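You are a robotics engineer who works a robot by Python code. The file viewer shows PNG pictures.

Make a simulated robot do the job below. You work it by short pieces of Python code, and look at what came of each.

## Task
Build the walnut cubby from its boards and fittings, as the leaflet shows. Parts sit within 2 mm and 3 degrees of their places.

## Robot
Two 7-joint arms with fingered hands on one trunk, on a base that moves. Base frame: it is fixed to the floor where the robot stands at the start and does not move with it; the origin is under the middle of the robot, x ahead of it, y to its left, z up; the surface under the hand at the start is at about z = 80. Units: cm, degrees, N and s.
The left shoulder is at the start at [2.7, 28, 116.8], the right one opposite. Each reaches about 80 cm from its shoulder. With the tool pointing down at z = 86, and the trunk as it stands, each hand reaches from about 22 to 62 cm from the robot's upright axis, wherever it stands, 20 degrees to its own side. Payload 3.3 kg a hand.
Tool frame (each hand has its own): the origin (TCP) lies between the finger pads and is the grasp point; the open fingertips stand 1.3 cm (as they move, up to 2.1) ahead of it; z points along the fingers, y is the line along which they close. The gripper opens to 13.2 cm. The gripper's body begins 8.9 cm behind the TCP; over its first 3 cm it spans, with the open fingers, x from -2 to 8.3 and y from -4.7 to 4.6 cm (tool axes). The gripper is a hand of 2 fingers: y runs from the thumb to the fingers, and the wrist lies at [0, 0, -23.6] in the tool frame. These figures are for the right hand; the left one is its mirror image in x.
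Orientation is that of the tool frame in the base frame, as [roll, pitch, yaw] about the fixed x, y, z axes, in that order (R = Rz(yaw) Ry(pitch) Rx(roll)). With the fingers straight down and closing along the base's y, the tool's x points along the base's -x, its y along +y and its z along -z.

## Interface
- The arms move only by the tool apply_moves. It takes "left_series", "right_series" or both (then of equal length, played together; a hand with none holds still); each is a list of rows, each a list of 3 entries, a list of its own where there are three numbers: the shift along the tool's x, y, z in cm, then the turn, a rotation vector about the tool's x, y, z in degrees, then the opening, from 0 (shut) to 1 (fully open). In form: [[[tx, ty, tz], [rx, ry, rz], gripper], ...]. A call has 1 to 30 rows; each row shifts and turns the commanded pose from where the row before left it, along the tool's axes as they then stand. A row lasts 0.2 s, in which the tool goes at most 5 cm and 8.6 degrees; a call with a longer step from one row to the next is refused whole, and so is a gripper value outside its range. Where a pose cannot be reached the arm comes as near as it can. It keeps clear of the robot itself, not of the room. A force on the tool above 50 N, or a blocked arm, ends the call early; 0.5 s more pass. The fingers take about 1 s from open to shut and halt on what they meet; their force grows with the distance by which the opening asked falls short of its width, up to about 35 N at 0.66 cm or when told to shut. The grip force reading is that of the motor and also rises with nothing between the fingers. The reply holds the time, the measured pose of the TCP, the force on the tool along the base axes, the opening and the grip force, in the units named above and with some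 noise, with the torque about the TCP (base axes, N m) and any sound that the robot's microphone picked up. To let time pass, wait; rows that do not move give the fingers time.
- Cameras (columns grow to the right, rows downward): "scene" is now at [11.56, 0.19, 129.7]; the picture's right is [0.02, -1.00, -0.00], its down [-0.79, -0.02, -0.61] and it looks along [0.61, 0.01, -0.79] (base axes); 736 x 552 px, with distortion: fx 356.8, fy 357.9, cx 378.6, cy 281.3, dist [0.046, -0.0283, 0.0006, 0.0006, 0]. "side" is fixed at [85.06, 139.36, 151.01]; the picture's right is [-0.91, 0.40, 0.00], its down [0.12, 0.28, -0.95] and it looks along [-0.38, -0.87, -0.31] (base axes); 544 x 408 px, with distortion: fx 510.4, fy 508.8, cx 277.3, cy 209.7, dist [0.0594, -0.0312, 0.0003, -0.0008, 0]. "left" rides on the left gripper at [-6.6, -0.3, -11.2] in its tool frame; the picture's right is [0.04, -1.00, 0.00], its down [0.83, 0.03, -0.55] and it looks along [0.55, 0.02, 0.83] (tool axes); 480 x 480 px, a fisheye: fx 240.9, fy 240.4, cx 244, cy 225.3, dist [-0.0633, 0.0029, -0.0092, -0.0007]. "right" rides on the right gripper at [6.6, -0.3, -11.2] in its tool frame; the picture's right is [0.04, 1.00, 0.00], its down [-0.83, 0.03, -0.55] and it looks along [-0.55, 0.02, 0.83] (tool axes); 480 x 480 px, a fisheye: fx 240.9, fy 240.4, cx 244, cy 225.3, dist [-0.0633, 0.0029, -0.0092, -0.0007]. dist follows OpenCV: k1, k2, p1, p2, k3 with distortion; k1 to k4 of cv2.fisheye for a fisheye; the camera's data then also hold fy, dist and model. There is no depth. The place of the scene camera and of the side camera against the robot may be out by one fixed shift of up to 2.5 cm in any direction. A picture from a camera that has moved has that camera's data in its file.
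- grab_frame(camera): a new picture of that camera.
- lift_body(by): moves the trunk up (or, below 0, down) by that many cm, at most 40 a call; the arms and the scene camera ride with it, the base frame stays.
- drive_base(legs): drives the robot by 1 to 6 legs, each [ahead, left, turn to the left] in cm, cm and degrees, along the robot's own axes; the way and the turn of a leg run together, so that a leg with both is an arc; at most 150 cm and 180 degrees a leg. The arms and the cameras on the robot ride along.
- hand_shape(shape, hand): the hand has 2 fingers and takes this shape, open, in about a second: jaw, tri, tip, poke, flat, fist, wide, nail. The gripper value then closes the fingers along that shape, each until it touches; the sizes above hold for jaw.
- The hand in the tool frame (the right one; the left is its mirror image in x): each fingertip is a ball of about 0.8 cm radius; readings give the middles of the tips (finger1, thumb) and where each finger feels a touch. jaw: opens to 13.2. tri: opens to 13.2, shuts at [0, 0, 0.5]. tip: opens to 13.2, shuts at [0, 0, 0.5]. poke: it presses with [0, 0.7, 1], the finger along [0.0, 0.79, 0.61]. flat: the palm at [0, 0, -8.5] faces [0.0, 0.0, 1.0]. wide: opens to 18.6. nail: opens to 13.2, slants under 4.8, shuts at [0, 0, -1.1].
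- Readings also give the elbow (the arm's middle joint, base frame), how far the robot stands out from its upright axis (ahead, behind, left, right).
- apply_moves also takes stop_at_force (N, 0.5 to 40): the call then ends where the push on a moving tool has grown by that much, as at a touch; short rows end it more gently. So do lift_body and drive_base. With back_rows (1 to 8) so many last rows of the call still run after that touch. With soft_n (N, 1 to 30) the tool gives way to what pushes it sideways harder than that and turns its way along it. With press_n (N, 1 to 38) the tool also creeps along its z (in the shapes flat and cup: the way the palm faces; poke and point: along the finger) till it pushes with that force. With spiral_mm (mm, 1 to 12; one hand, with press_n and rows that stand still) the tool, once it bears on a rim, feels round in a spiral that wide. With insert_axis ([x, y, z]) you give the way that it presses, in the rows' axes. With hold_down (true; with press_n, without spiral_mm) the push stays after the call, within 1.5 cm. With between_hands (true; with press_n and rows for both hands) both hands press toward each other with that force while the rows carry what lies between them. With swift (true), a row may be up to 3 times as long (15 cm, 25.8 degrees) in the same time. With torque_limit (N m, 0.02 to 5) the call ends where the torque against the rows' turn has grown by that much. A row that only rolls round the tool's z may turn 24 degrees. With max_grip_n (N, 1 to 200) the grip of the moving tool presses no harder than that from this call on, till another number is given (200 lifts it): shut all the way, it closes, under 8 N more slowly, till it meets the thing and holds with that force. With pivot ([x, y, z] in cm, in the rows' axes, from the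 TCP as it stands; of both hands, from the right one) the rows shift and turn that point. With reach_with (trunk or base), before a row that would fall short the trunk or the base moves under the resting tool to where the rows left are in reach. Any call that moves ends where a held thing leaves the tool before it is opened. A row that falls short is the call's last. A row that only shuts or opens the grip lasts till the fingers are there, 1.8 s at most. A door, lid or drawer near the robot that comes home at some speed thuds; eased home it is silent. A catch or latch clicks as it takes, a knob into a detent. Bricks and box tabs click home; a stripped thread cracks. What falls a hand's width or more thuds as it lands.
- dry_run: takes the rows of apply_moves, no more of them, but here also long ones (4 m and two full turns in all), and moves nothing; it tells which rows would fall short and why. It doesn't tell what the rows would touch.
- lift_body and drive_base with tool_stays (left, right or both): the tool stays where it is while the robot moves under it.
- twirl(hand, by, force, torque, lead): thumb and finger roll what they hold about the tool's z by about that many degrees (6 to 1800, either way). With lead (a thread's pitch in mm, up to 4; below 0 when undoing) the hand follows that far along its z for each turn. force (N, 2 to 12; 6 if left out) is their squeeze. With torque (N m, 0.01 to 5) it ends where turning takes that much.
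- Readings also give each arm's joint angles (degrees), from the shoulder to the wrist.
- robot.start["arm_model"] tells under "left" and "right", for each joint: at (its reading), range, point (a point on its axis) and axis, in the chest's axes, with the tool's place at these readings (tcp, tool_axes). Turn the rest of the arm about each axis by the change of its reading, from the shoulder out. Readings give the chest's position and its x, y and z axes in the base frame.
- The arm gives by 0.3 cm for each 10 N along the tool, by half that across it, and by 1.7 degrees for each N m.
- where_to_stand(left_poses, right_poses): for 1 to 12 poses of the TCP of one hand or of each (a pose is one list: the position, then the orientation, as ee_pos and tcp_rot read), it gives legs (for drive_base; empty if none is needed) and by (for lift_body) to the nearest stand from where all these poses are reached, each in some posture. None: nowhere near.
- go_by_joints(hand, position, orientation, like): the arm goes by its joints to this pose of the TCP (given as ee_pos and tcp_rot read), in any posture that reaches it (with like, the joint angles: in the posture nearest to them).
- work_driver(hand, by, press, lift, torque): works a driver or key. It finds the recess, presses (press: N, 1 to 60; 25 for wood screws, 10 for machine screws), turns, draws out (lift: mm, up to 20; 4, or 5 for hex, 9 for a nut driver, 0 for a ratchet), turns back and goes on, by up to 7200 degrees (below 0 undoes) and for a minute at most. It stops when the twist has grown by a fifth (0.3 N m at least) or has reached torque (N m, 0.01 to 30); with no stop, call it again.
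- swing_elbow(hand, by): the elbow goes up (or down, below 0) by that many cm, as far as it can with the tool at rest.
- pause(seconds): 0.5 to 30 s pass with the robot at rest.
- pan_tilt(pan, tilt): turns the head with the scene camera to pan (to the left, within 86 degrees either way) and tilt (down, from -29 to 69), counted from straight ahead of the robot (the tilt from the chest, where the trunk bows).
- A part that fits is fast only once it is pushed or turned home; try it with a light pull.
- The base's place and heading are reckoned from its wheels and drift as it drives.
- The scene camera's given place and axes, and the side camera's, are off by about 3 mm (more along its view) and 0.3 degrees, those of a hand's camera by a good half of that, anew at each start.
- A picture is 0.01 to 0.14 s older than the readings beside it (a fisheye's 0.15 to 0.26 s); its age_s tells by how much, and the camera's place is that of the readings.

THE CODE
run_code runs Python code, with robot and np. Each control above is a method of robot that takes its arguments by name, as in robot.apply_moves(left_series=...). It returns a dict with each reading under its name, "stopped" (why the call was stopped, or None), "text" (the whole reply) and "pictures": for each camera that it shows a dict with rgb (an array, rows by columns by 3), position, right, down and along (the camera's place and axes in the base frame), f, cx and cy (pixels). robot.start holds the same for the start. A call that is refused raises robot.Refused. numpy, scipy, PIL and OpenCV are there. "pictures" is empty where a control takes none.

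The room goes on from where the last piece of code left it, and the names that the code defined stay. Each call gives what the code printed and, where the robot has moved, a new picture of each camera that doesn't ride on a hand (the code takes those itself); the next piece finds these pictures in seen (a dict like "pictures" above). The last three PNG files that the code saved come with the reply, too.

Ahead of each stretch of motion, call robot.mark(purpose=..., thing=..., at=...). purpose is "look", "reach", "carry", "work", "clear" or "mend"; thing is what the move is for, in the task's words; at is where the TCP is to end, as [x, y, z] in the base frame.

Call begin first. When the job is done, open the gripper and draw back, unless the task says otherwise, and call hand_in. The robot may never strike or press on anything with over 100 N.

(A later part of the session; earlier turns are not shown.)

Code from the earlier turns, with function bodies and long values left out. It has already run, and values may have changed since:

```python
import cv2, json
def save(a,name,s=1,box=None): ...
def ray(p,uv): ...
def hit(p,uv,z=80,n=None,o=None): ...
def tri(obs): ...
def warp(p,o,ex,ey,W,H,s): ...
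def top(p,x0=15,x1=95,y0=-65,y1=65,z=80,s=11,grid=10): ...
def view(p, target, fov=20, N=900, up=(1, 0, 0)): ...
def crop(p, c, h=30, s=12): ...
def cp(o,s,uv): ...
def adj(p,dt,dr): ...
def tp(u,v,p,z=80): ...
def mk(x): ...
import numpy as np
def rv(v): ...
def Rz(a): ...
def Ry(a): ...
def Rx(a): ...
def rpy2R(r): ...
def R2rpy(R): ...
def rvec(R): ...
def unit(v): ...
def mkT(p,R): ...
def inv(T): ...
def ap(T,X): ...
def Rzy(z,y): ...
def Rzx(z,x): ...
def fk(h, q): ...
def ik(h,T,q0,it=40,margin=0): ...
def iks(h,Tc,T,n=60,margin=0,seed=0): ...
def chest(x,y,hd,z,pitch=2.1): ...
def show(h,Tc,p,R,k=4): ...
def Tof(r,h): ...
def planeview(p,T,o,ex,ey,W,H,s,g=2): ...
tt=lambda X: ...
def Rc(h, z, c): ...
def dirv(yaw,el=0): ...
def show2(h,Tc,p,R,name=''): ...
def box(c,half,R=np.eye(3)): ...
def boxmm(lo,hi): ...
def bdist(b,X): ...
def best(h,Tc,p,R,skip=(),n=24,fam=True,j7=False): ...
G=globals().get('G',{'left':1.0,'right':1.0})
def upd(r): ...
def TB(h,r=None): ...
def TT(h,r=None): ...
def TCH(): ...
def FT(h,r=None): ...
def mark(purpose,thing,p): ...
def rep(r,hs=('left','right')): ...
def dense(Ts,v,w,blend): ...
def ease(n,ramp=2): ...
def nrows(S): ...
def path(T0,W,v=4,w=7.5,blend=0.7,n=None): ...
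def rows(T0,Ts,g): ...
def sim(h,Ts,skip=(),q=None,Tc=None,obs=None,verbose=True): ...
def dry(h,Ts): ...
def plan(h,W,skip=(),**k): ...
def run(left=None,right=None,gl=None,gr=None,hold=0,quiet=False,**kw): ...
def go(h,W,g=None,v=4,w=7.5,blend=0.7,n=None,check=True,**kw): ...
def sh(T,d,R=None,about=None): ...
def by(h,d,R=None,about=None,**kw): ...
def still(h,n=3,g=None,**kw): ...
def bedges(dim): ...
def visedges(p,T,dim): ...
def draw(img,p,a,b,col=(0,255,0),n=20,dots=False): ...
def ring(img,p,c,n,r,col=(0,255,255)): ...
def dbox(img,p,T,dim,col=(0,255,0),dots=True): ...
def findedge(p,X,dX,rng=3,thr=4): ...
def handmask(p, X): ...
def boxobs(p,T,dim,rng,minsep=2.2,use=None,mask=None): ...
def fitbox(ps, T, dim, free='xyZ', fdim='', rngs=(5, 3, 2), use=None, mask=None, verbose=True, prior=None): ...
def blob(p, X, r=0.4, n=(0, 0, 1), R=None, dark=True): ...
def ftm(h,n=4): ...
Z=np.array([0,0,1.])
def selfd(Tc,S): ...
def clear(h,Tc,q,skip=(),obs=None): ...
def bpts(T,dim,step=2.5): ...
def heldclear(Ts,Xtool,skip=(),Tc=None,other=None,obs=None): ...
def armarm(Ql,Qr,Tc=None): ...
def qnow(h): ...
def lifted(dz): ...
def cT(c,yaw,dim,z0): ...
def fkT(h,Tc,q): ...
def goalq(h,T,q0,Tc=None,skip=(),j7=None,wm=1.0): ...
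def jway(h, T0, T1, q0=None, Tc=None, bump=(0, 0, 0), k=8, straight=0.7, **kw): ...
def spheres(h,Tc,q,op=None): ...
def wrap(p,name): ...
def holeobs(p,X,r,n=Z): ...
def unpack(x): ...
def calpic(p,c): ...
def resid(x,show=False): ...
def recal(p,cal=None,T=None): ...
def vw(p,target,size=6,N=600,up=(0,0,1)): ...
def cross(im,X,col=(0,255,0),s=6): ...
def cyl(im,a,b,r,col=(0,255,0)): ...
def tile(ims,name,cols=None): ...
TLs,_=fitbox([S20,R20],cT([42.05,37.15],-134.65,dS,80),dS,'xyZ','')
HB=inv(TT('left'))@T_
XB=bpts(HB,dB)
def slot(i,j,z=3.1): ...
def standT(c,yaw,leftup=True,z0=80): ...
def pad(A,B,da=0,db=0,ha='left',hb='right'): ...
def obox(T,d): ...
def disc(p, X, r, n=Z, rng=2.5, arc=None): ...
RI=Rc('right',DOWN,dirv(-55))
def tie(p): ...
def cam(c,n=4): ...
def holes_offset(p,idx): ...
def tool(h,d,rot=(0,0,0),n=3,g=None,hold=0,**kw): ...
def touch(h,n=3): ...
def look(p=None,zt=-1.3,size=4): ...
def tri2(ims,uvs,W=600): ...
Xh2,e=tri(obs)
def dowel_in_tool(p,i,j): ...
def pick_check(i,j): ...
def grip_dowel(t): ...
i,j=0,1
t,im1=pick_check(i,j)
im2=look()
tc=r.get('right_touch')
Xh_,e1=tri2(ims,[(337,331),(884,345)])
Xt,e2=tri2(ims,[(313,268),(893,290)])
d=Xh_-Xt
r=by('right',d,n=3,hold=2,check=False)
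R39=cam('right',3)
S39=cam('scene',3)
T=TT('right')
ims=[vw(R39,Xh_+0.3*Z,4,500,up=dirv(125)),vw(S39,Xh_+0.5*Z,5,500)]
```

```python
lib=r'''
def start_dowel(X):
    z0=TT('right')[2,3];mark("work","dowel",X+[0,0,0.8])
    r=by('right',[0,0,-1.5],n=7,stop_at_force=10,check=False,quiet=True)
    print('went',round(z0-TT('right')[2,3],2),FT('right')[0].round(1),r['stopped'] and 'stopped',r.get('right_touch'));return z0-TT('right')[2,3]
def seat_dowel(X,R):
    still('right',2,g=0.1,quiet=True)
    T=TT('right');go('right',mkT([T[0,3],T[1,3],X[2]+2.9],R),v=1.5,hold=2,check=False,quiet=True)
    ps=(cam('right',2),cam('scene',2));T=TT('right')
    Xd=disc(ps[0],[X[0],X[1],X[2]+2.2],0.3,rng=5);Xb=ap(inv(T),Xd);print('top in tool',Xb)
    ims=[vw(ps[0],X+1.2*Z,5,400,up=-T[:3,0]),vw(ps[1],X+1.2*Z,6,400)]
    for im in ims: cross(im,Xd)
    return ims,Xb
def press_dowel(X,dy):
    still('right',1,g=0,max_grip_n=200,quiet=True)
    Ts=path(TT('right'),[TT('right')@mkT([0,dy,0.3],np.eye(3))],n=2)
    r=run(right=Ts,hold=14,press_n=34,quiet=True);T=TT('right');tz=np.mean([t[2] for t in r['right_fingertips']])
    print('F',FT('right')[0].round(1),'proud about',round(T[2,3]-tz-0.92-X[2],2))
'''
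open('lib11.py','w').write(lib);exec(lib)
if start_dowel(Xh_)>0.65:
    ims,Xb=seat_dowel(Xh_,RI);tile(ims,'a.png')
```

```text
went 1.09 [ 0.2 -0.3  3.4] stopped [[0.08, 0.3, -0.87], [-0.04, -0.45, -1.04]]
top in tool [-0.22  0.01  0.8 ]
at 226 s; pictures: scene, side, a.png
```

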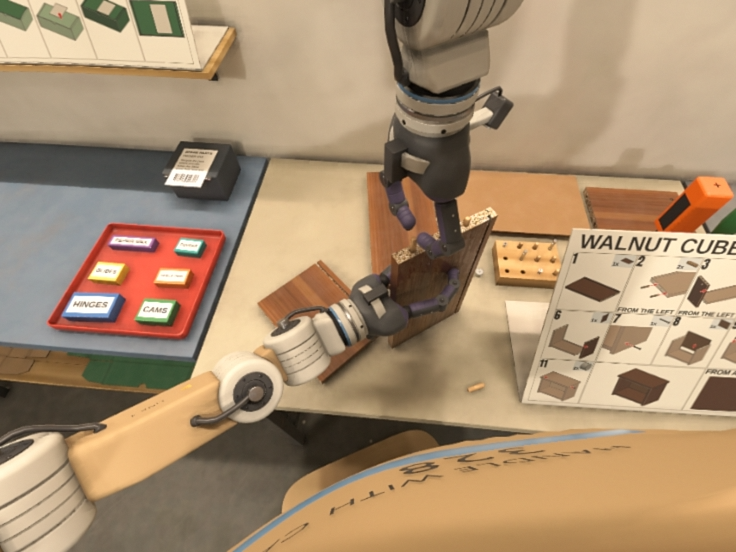

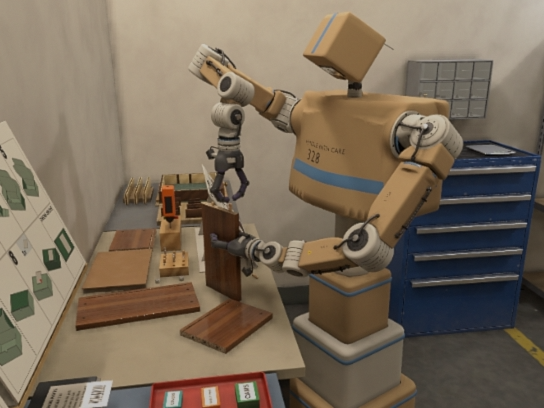

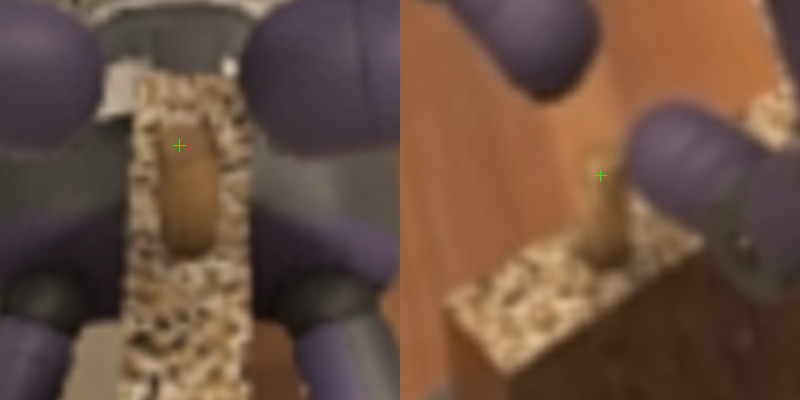

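```python
import inspect
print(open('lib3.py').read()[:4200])
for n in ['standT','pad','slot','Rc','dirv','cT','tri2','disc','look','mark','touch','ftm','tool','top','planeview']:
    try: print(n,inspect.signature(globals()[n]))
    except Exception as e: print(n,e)
print(TT('left').round(3),TT('right').round(3),TCH().round(3),HB.round(3),G)
```

```text
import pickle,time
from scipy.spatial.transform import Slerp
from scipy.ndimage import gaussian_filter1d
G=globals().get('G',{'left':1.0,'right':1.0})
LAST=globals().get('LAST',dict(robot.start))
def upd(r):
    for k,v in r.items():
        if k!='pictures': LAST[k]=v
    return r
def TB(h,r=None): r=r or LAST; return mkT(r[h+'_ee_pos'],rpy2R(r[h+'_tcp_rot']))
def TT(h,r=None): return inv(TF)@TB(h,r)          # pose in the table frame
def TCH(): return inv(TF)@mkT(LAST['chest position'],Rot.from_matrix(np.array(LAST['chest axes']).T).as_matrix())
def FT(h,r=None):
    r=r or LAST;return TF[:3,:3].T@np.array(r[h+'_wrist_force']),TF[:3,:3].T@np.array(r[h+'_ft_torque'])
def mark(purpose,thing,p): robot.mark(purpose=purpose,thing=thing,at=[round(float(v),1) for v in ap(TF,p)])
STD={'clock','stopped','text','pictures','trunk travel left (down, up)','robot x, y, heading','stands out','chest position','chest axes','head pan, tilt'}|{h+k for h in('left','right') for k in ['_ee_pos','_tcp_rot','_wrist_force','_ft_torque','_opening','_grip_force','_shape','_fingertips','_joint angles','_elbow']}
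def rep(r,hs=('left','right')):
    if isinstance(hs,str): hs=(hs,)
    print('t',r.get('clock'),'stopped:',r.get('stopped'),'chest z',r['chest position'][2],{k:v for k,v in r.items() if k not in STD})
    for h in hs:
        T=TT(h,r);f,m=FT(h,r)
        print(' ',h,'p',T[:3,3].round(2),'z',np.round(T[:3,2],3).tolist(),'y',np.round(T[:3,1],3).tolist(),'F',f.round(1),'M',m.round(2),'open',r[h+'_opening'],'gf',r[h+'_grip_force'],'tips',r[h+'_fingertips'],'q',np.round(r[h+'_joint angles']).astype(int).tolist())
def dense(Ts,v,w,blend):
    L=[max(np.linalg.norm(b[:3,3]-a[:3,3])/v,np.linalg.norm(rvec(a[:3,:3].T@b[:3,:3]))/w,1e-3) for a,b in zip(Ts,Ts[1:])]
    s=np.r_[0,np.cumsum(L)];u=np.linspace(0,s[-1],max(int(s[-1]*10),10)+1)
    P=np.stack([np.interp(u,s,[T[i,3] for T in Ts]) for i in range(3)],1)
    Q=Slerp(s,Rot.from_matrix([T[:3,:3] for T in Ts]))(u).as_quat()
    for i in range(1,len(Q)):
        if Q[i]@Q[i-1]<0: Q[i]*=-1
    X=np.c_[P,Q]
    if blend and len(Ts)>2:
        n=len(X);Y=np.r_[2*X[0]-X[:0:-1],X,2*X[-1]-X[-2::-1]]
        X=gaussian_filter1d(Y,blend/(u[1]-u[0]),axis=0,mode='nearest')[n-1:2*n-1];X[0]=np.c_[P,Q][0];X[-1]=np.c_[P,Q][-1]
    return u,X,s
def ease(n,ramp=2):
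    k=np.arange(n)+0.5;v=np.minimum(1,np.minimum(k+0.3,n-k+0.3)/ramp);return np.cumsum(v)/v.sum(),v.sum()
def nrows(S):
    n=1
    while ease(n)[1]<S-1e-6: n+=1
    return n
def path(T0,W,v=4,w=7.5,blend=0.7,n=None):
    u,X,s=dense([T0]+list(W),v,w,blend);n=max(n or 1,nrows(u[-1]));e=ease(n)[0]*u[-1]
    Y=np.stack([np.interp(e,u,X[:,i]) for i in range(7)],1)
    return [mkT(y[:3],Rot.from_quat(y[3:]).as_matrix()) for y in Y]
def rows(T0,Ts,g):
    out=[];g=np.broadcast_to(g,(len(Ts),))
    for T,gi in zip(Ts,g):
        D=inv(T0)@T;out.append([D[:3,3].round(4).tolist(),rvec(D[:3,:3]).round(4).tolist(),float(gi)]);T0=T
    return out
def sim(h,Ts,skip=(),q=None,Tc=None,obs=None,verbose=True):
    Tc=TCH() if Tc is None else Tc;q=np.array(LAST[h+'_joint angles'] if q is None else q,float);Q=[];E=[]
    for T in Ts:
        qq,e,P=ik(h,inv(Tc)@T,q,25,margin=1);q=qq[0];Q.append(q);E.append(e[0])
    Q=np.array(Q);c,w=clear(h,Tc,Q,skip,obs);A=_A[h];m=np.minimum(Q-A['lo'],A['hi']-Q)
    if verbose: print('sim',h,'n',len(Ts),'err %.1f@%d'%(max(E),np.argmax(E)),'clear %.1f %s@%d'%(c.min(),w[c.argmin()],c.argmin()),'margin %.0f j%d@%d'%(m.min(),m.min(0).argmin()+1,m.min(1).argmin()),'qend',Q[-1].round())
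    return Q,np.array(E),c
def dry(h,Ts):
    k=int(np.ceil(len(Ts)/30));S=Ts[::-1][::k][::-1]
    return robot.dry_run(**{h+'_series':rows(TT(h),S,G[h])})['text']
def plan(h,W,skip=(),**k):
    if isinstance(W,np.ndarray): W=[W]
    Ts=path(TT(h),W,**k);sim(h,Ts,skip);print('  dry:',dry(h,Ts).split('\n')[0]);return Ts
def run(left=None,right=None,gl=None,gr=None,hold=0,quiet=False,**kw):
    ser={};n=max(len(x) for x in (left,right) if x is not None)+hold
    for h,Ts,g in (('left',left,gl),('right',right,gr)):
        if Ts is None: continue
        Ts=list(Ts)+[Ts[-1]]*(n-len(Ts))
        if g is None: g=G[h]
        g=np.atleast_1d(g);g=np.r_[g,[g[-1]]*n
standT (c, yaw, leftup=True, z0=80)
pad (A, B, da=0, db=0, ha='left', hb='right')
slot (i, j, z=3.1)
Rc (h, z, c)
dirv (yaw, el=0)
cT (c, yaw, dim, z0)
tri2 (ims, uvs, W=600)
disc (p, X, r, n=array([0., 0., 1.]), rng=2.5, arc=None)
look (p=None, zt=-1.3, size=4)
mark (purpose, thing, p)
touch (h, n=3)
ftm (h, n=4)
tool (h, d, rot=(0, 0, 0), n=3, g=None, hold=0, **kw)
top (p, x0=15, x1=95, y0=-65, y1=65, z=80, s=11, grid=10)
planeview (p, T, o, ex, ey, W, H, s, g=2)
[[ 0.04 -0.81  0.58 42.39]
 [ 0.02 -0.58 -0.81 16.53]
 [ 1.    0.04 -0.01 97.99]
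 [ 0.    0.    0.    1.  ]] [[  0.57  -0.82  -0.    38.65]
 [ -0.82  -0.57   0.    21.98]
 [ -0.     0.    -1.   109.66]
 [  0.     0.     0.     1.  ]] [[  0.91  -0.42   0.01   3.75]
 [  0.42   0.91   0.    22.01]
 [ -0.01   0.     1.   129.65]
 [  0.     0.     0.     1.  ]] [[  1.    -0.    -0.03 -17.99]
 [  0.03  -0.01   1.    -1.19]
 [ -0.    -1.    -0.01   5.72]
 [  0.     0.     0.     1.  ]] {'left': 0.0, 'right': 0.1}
at 226 s; pictures: none, as the robot has not moved
```

```python
print(Xh_)
mark("work","dowel",Xh_+[0,0,1.8])
press_dowel(Xh_,0.05)
mark("clear","dowel",Xh_+[0,0,6])
T=TT('right');r=go('right',mkT([T[0,3],T[1,3],Xh_[2]+6],RI),g=0.15,hold=2,check=False)
ps=(cam('right',3),cam('scene',3),cam('side',3))
ims=[vw(ps[0],Xh_+[2,-3,0],16,500,up=-TT('right')[:3,0]),vw(ps[1],Xh_+[2,-3,0],16,500),vw(ps[2],Xh_+[2,-3,0],16,500)]
for im in ims: cyl(im,Xh_,Xh_+1.1*Z,0.4)
tile(ims,'a.png')
```

```text
[ 38.84  22.11 106.66]
F [ 0.  -2.9 34. ] proud about 1.33
t 231.6 stopped: None chest z 129.6 {'left_mean force': [0.33, 0.06, -2.57], 'left_touch': [[-0.03, 0.93, 0.37], [-0.07, -0.7, 0.33]], 'right_mean force': [-0.33, -0.13, 0.4], "right joints allow a turn about the tool's z of": [170.0, -170.0]}
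  right p [ 38.74  21.99 111.39] z [-0.01, -0.009, -1.0] y [-0.817, -0.576, 0.014] F [-0.2 -0.6  0.2] M [ 0.03 -0.02 -0.01] open 1.74 gf 0.2 tips [[0.03, 1.69, -1.1], [-0.01, -1.81, -1.1]] q [127, 18, -107, 116, -70, 30, -2]
at 232 s; pictures: scene, side, a.png
```

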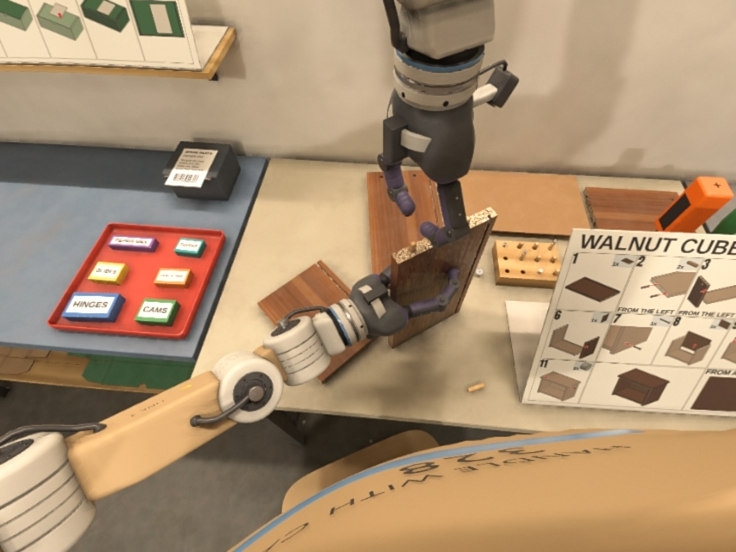

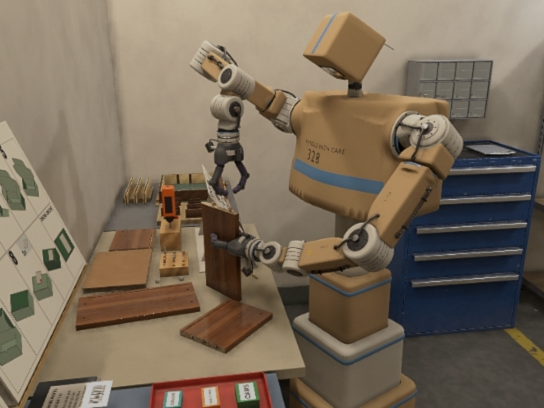

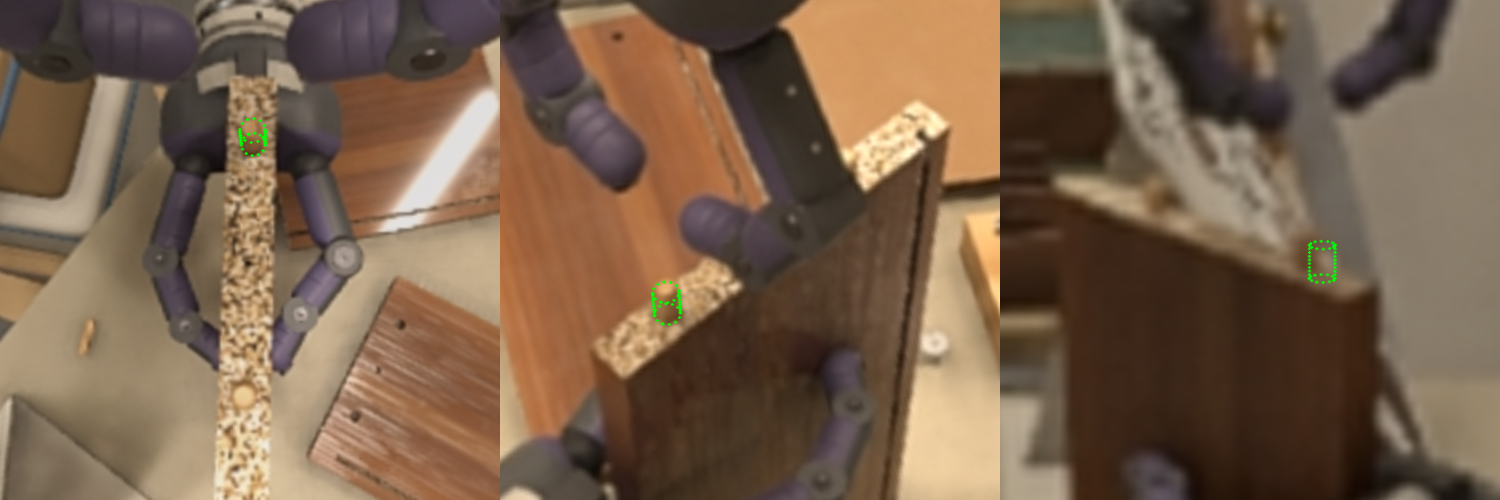

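```python
ims=[vw(ps[0],Xh_+0.6*Z,4,600,up=-TT('right')[:3,0]),vw(ps[1],Xh_+0.6*Z,4,600)]
for im in ims: ring(im['rgb'],im,Xh_,Z,0.4,(0,255,0));ring(im['rgb'],im,Xh_+1.1*Z,Z,0.4,(0,255,255))
tile(ims,'a.png')
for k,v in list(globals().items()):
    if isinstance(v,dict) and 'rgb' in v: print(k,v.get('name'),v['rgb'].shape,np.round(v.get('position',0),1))
print(robot.start['pictures'].keys())
p0=robot.start['pictures']['scene'];save(cv2.resize(p0['rgb'],None,fx=2,fy=2,interpolation=cv2.INTER_CUBIC),'b.png')
```

```text
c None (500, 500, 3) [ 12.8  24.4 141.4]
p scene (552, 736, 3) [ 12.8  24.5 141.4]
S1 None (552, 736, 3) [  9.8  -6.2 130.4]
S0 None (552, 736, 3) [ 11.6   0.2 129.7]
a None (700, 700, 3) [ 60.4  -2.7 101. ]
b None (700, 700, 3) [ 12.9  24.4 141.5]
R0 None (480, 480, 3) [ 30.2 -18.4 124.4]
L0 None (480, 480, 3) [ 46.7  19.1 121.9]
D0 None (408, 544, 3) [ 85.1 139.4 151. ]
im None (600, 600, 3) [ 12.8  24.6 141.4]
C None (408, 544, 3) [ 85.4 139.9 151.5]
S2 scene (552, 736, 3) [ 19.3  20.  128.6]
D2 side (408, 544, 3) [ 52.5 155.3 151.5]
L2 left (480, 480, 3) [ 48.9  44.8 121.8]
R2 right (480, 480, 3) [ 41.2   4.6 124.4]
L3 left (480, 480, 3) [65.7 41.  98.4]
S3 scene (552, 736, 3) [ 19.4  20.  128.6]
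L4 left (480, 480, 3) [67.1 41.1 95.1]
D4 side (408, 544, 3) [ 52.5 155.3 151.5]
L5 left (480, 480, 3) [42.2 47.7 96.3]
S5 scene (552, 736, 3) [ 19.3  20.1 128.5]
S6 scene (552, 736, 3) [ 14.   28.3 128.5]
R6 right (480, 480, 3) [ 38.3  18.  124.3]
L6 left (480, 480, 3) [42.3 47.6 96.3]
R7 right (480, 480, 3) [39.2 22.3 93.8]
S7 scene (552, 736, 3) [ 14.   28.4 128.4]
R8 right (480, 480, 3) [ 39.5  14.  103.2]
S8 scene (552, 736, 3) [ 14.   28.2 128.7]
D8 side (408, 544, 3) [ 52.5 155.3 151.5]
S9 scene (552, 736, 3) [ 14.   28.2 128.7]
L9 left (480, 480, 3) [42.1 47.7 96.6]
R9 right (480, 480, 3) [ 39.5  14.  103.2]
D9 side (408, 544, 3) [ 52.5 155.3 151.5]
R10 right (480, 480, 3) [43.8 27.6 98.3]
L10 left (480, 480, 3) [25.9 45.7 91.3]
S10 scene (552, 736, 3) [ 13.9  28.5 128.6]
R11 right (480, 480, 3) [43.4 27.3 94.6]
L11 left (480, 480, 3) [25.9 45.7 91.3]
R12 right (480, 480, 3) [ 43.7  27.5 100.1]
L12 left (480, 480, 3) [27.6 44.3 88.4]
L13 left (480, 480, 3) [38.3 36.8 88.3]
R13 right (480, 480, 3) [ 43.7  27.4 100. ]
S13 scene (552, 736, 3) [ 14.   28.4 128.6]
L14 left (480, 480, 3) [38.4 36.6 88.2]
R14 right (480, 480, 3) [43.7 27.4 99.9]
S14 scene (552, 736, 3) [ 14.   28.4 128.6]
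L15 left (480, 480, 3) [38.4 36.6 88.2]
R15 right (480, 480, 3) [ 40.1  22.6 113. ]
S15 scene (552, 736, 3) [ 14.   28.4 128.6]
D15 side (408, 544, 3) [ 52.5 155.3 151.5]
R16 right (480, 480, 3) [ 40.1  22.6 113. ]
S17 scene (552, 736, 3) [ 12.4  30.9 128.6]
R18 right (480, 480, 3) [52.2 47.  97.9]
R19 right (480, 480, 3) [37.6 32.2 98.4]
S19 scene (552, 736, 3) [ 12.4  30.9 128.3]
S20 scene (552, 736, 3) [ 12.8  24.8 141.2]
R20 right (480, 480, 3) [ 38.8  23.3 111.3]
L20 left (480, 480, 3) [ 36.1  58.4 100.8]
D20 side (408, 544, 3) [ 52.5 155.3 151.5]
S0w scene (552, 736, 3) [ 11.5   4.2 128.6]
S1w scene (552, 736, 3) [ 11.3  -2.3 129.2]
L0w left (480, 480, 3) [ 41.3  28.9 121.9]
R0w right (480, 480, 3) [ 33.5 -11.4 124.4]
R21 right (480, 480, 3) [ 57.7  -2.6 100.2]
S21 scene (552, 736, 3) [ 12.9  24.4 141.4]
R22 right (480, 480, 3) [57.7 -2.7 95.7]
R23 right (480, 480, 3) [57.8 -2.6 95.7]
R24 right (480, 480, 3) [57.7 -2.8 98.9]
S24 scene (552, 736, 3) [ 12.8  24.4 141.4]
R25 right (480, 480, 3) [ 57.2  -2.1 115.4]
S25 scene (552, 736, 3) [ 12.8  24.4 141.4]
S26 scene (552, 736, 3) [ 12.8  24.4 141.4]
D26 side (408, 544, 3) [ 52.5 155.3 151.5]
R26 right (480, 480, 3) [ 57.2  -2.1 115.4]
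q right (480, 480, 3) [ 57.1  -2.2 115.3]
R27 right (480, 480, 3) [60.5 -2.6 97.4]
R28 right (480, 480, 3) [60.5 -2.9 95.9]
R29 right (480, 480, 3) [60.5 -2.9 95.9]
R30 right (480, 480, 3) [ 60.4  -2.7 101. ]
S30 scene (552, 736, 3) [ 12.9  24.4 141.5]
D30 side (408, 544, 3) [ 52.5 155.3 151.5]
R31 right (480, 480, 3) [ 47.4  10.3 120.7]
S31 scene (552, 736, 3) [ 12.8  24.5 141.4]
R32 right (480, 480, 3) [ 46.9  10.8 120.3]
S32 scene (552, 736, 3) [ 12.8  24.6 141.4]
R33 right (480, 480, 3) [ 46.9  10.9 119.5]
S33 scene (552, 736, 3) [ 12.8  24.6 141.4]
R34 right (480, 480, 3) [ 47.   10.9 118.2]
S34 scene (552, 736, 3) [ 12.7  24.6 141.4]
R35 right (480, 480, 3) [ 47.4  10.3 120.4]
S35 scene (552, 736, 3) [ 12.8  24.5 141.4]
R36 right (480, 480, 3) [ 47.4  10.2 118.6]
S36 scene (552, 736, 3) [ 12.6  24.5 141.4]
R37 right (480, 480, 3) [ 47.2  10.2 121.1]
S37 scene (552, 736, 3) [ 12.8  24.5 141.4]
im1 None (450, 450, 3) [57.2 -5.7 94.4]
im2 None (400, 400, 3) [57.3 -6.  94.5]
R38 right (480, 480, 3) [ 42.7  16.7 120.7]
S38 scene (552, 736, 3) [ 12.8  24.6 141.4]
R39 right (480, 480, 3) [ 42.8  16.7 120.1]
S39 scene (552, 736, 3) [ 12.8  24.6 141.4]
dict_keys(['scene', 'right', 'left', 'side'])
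at 232 s; pictures: a.png, b.png
```

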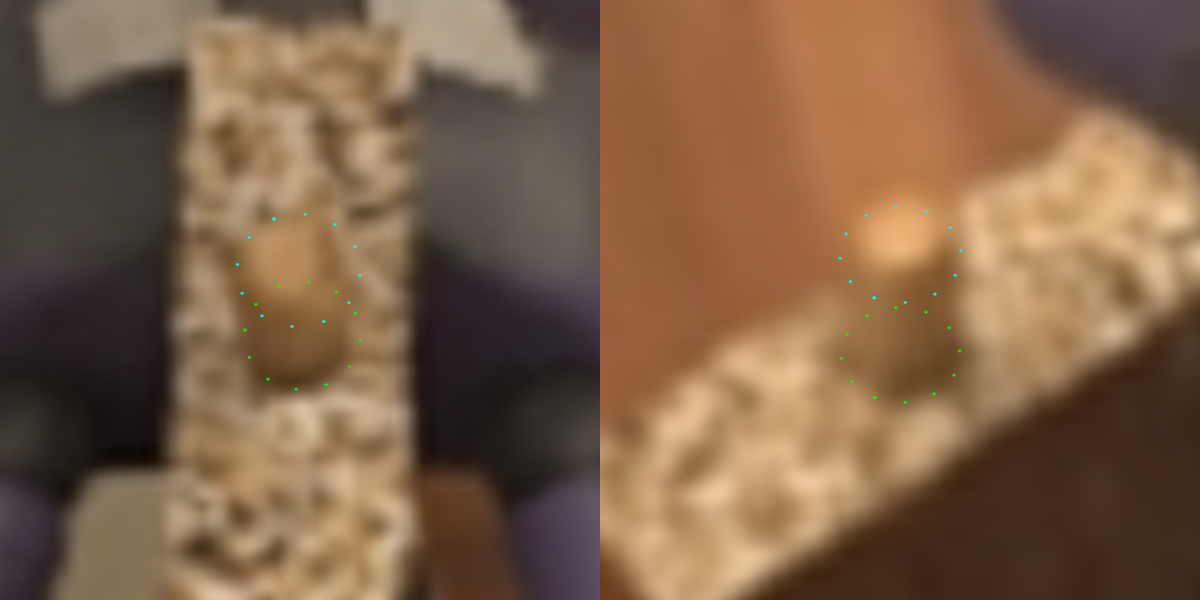

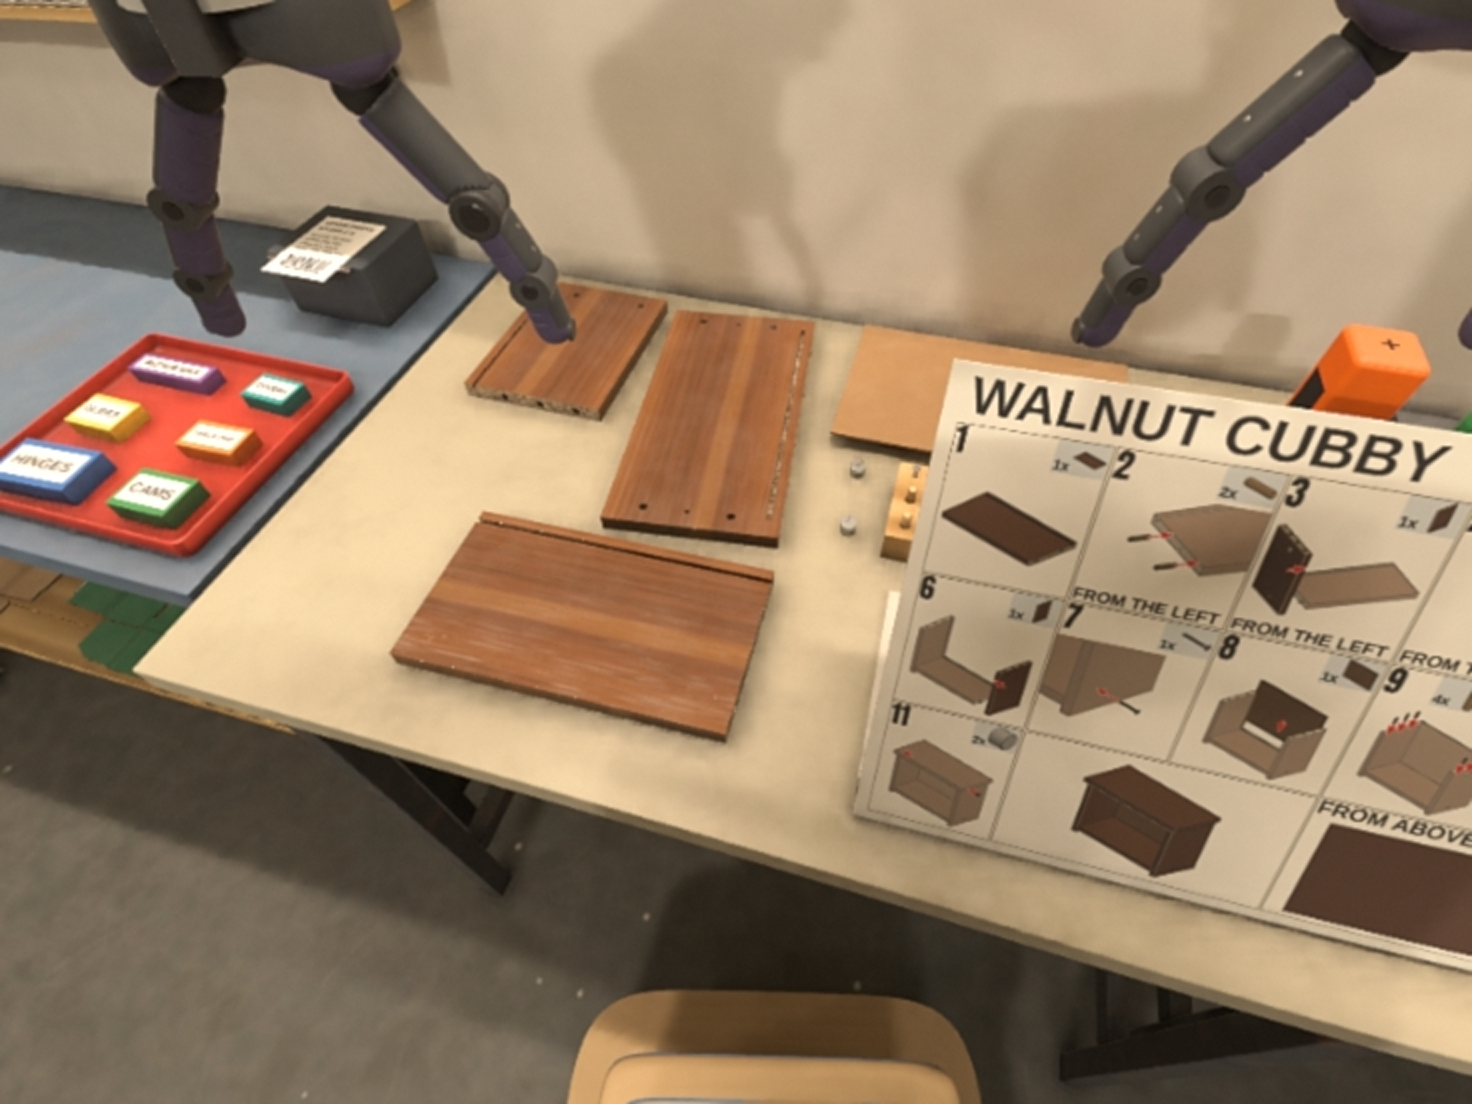

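```python
src='''
def rawrows(h,steps,g=None,**kw):
    g=G[h] if g is None else g;G[h]=g
    return upd(robot.apply_moves(**{h+'_series':[[list(map(float,s)),[0,0,0],float(g)] for s in steps]},**kw))
def palm(h,fast=1.2,slow=1.2,F=40):
    # push along the tool's z until the force has grown by F
    T0=TT(h);n1=int(round(fast/0.3));n2=int(round(slow/0.1))
    r=rawrows(h,[[0,0,0.3]]*n1+[[0,0,0.1]]*n2,stop_at_force=F)
    T=TT(h);print('went',round((T[:3,3]-T0[:3,3])@T0[:3,2],2),'p',T[:3,3].round(2),'F',FT(h)[0].round(1),FT(h)[1].round(2),r['stopped']);return r
'''
open('lib12.py','w').write(src);exec(src)
Xd2=Xh_.copy();Xd1=Xh_+8*dirv(-55)
mark("work","dowel",Xd2+[0,0,1.0-9.1])
W=mkT(Xd2+[0,0,1.3-9.1+0.7],RI)
Ts=plan('right',W,v=2)
r=run(right=Ts,gr=1.0,hold=1)
p=cam('scene',2);q=cam('right',2);tile([vw(p,Xd2+[2,-3,-4],24,480),q],'a.png')
```

```text
sim right n 8 err 0.0@2 clear 9.8 self@1 margin 14 j5@0 qend [ 111.   15. -116.  115.  -63.    9.   -2.]
  dry: every row is in reach
t 233.6 stopped: None chest z 129.73 {'left_touch': [[0.0, 0.93, 0.35], [0.02, -0.7, 0.4]], "right joints allow a turn about the tool's z of": [170.0, -180.0]}
  right p [38.9  22.19 99.6 ] z [0.002, -0.003, -1.0] y [-0.818, -0.575, -0.0] F [-0.6 -0.3  0. ] M [-0.01 -0.02 -0.02] open 13.21 gf 0.1 tips [[0.03, 7.35, 0.45], [0.03, -7.54, 0.55]] q [111, 15, -116, 116, -64, 9, -1]
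at 234 s; pictures: scene, side, a.png
```

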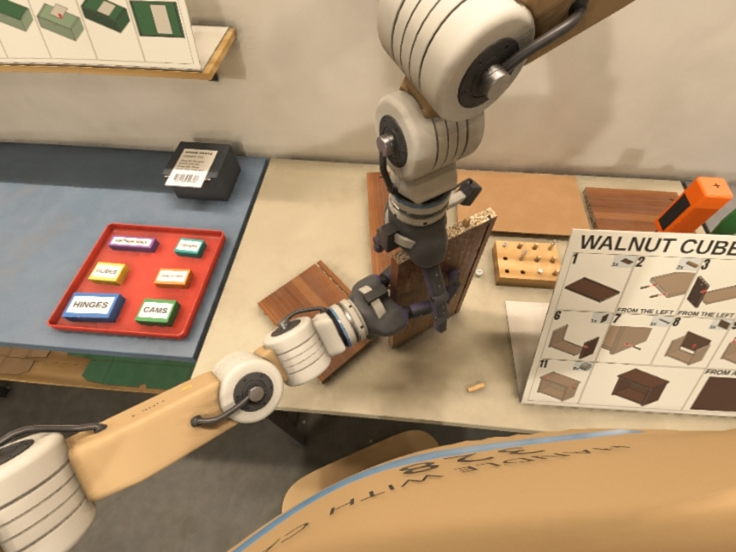

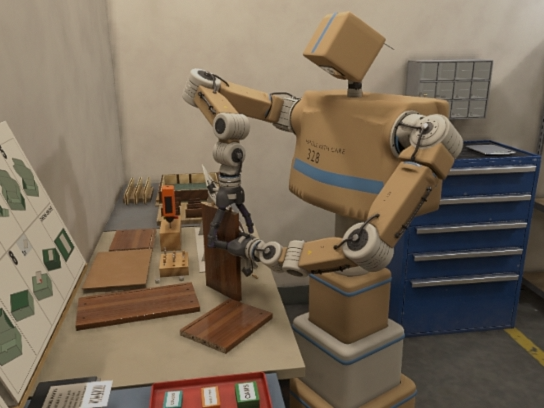

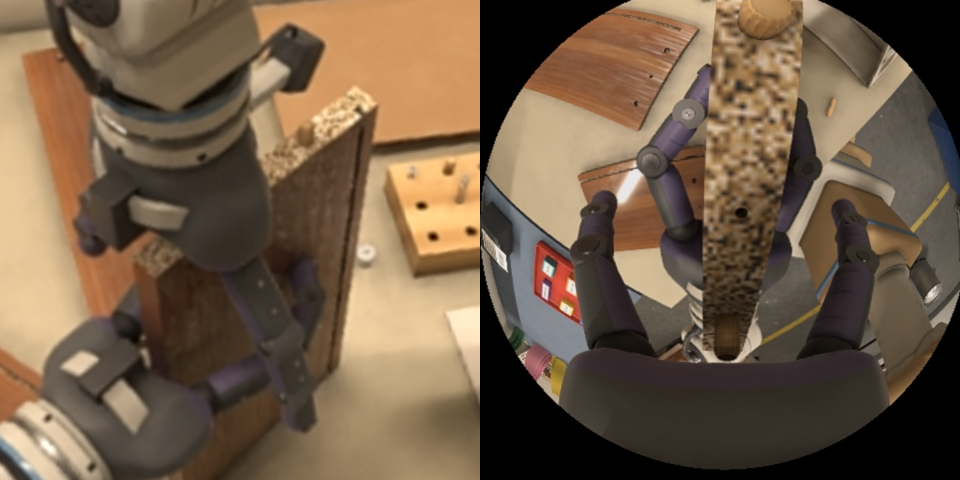

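```python
r=palm('right',fast=1.5,slow=1.4,F=40)
print(r['text'][:600])
q=cam('right',3);T=TT('right')
im=vw(q,Xd2+0.5*Z,4,600);cyl(im,Xd2,Xd2+1.0*Z,0.4);tile([im],'a.png')
```

```text
went 1.0 p [38.83 22.21 98.6 ] F [ 0.  -0.5  5.5] [0.04 0.01 0.  ] stopped in row 17 (right hand): the force on the tool changed by as much as was asked; the commanded pose now lies on the row's line, as far along as the tool got
clock: 237.5
left_ee_pos: [45.1, 6.91, 97.99]
left_tcp_rot: [99.7, -87.9, 12.9]
left_wrist_force: [0.0, 0.0, -1.6]
left_ft_torque: [0.01, 0.0, -0.01]
left_opening: 1.33
left_grip_force: 34.4
left_shape: jaw
left_fingertips: [[0.03, 1.4, 0.39], [-0.01, -1.1, 0.39]]
left_touch: [[-0.02, 0.84, 0.47], [0.07, -0.63, 0.35]]
left_joint angles: [39.4, 1.7, -90.2, 71.2, 8.2, 13.6, -46.6]
left_elbow: [22.36, 50.24, 107.02]
right_ee_pos: [42.76, 13.13, 98.6]
right_tcp_rot: [-179.6, -0.1, -67.6]
right_wrist_force: [-0.1, -0.5, 5.5]
right_ft_torque: [0.04, 0.0, 0.0]
right_opening: 13.21
right_grip_force: 0
at 237 s; pictures: scene, side, a.png
```

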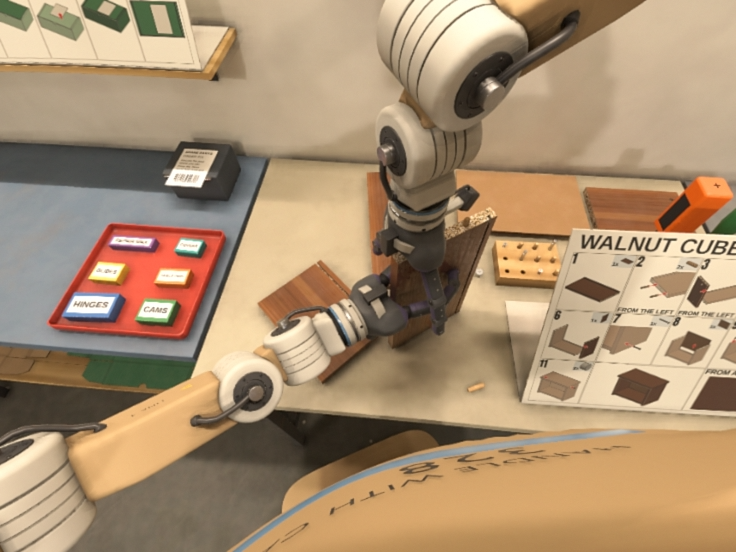

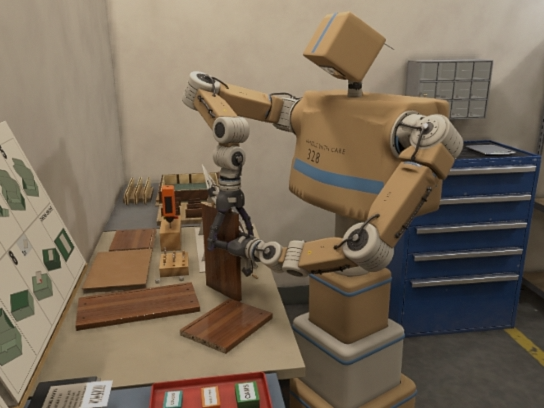

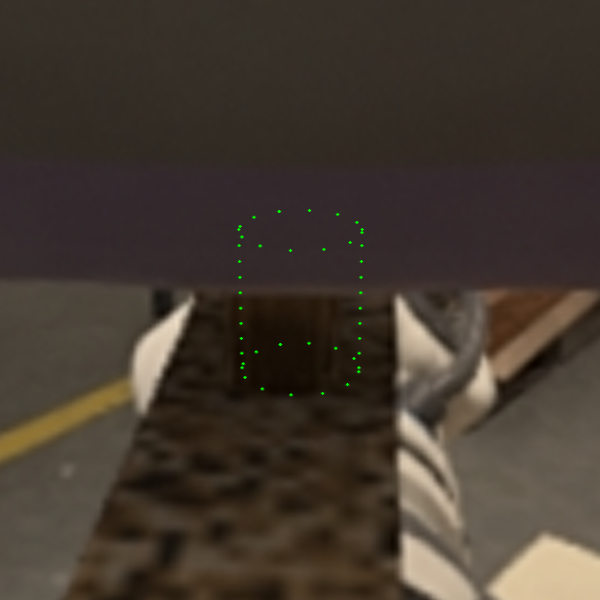

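```python
mark("work","dowel",Xd1+[0,0,1.0-9.1])
T=TT('right')
W=[mkT([*(Xd2[:2]+0.5*dirv(-55)[:2]),100.6],RI),mkT([*(Xd1[:2]-0.8*dirv(-55)[:2]),100.6],RI),mkT([*Xd1[:2],99.3],RI)]
r=go('right',W,v=2.2,blend=0.4,hold=1,check=False)
q=cam('right',2);im=vw(q,Xd1+0.5*Z,4,500);cyl(im,Xd1,Xd1+1.0*Z,0.4)
r=palm('right',fast=1.5,slow=1.0,F=40)
tile([im],'a.png')
```

```text
t 239.2 stopped: None chest z 129.64 {'left_touch': [[-0.01, 0.92, 0.42], [0.05, -0.81, 0.39]], "right joints allow a turn about the tool's z of": [190.0, -160.0]}
  right p [43.45 15.47 99.17] z [-0.001, -0.001, -1.0] y [-0.821, -0.571, 0.002] F [ 0.  -0.1 -0.9] M [0. 0. 0.] open 13.21 gf 0.1 tips [[0.03, 7.35, 0.45], [0.03, -7.54, 0.55]] q [112, 30, -120, 119, -65, 7, -14]
went 0.58 p [43.53 15.46 98.59] F [-0.3 -0.2  5.9] [0.03 0.01 0.  ] stopped in row 12 (right hand): the force on the tool changed by as much as was asked; the commanded pose now lies on the row's line, as far along as the tool got
at 242 s; pictures: scene, side, a.png
```

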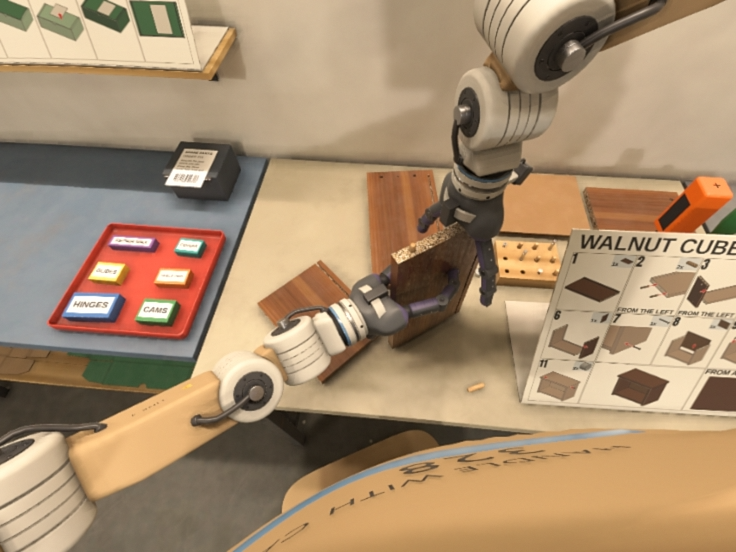

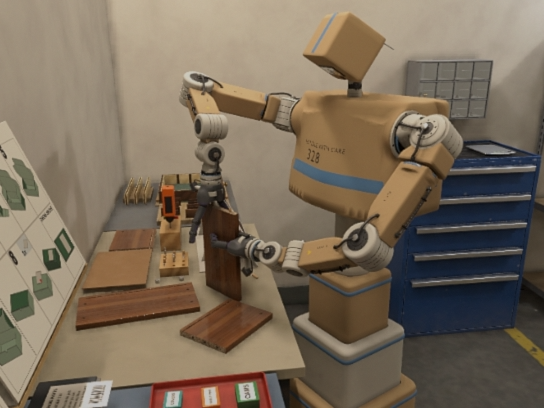

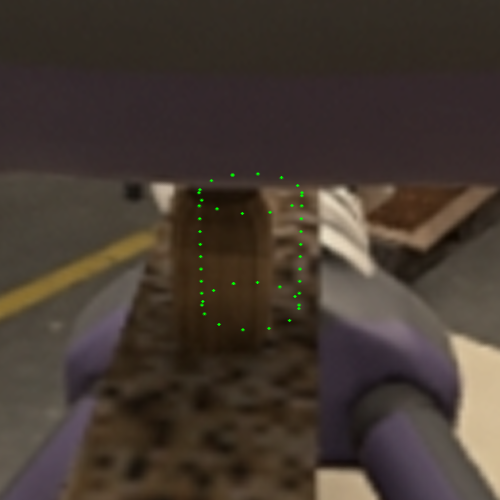

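```python
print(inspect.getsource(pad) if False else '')
HS=[ap(TLs,[18,2.5,1.6]),ap(TLs,[18,10.5,1.6])];print(np.round(HS,2))
# goal pose of the bottom: x from right end(0) to left end(26.8) pointing down; y from back to front; z = grooved face
Tb=TT('left')@HB;print('now',Tb.round(2), 'left end', ap(Tb,[26.8,12.5,0.8]),ap(Tb,[0,12.5,0.8]))
def onside(TS):
    R=TS[:3,:3];Rb=np.c_[-R[:,2],-R[:,1],-R[:,0]]
    return mkT(ap(TS,[18,15,1.6+26.8])-0.8*Rb[:,2],Rb)
TBg=onside(TLs);print(np.linalg.det(TBg[:3,:3]),ap(TBg,[26.8,12.5,0.8]),ap(TBg,[26.8,4.5,0.8]))
Lg=TBg@inv(HB);print(Lg.round(2))
L0_=TT('left')
Lh=sh(Lg,[0,0,2.6])
def rollway(T0,T1,sgn,zs,k=12,pos=None):
    # roll about the tool's z by ~180 deg in the sense sgn
    Rr=inv(T0@mkT([0,0,0],Rz(180*sgn)))@T1;e=rvec(Rr[:3,:3]);W=[]
    for s in np.arange(1,k+1)/k:
        R=T0[:3,:3]@Rz(180*sgn*s)@rv(e*s);W.append(mkT(pos(s),R))
    return W
A0=sh(L0_,[-0.6,1.5,3.0])
def pos(s):
    p=A0[:3,3]*(1-min(1,s*2))+np.r_[Lg[:2,3],0]*min(1,s*2)
    p[2]=np.interp(s,[0,0.12,0.35,0.6,1],[101,102.5,102.5,100,96]);return p
for sg in (1,-1):
    W=[A0]+rollway(A0,Lh,sg,None,pos=pos)+[Lh]
    Ts=path(L0_,W,v=3,w=7.5);Q,E,c=sim('left',Ts);heldclear(Ts,XB)
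    print(sg,[ap(T,[-18,0,0]).round(0).tolist() for T in Ts[::5]])
```

```text
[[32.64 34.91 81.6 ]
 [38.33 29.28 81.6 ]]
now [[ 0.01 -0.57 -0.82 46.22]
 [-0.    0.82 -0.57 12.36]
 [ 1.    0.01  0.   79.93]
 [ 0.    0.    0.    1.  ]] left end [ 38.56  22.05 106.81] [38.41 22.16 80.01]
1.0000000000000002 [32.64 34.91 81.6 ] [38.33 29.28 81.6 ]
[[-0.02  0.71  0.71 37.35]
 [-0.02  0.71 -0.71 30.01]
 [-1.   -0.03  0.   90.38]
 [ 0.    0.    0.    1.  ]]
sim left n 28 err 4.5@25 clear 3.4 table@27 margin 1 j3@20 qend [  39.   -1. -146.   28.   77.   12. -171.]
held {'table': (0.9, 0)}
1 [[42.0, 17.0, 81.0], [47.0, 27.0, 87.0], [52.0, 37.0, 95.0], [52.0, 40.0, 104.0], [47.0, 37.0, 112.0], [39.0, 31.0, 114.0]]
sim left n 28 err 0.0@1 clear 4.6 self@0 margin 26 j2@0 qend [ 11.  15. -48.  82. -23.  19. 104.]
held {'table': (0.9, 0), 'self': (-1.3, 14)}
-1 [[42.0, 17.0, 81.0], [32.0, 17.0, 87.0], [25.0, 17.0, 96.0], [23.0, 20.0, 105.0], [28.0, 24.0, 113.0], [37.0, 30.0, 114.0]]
at 242 s; pictures: none, as the robot has not moved
```

```python
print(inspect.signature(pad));
XBd=np.r_[XB,ap(HB,[[27.9,12.5,0.8],[27.9,4.5,0.8]])]
def keyT(p,yaw,roll):  # left hand level, pointing to yaw; roll 0 = camera down, -180 = camera up
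    return mkT(p,Rzx(dirv(yaw),Z)@Rz(roll))
print(rvec(keyT([0,0,0],-54.5,0)[:3,:3].T@L0_[:3,:3]),rvec(keyT([0,0,0],-45,-180)[:3,:3].T@Lg[:3,:3]))
W=[sh(L0_,[-0.3,0.5,1.8]),keyT([41,24,102.3],-50,0),keyT([43.5,30,102.8],-43,-30),keyT([45.5,33,102.5],-38,-70),keyT([45,33,101],-38,-110),keyT([41.5,31.5,98],-42,-150),sh(Lg,[0,0,5.5]),sh(Lg,[0,0,2.6])]
TsL=path(L0_,W,v=3,w=7.5);QL,E,c=sim('left',TsL)
R0_=TT('right');Rw=mkT([44.2,14.2,103.5],RI)
RLK=mkT([32.2,20.2,86.5],Rc('right',[0,0,-1],dirv(-108)))
A=path(R0_,[sh(R0_,[0,0,2]),Rw],v=2);B=path(Rw,[mkT([38,16,97],Rc('right',[0,0,-1],dirv(-80))),RLK],v=3)
d0=2;n=len(TsL)+d0;TsL2=[L0_]*d0+TsL+[TsL[-1]]*2;n+=2
TsR=A+[Rw]*(n-len(A)-len(B))+B
QL,E,c=sim('left',TsL2);QR,E,c=sim('right',TsR);armarm(QL,QR);heldclear(TsL2,XBd,other={'right':QR})
X=np.stack([ap(T,XBd) for T in TsL2]);S,rad=spheres('right',TCH(),QR);print((np.linalg.norm(X[:,:,None]-S[:,None],axis=-1)-rad).min((1,2)).round(1));print(X[...,2].min(1).round(1))
print(dry('left',TsL2).split('\n')[0],dry('right',TsR).split('\n')[0])
```

```text
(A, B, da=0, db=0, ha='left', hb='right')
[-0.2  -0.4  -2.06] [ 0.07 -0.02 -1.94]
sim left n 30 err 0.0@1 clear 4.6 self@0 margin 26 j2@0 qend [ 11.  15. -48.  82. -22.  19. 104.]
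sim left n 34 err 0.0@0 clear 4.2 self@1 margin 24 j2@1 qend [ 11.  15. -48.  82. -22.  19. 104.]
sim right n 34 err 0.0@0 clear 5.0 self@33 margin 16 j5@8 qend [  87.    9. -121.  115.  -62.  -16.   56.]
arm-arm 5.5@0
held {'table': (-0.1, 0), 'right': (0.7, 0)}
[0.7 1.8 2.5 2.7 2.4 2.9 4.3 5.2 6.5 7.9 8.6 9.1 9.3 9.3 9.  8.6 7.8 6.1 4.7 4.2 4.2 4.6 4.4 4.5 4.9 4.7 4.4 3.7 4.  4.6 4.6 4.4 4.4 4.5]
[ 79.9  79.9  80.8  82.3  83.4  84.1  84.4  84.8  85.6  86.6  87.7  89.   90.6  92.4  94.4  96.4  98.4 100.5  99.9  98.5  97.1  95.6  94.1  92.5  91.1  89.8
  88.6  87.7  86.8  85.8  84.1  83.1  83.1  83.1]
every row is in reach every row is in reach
at 242 s; pictures: scene, side
```

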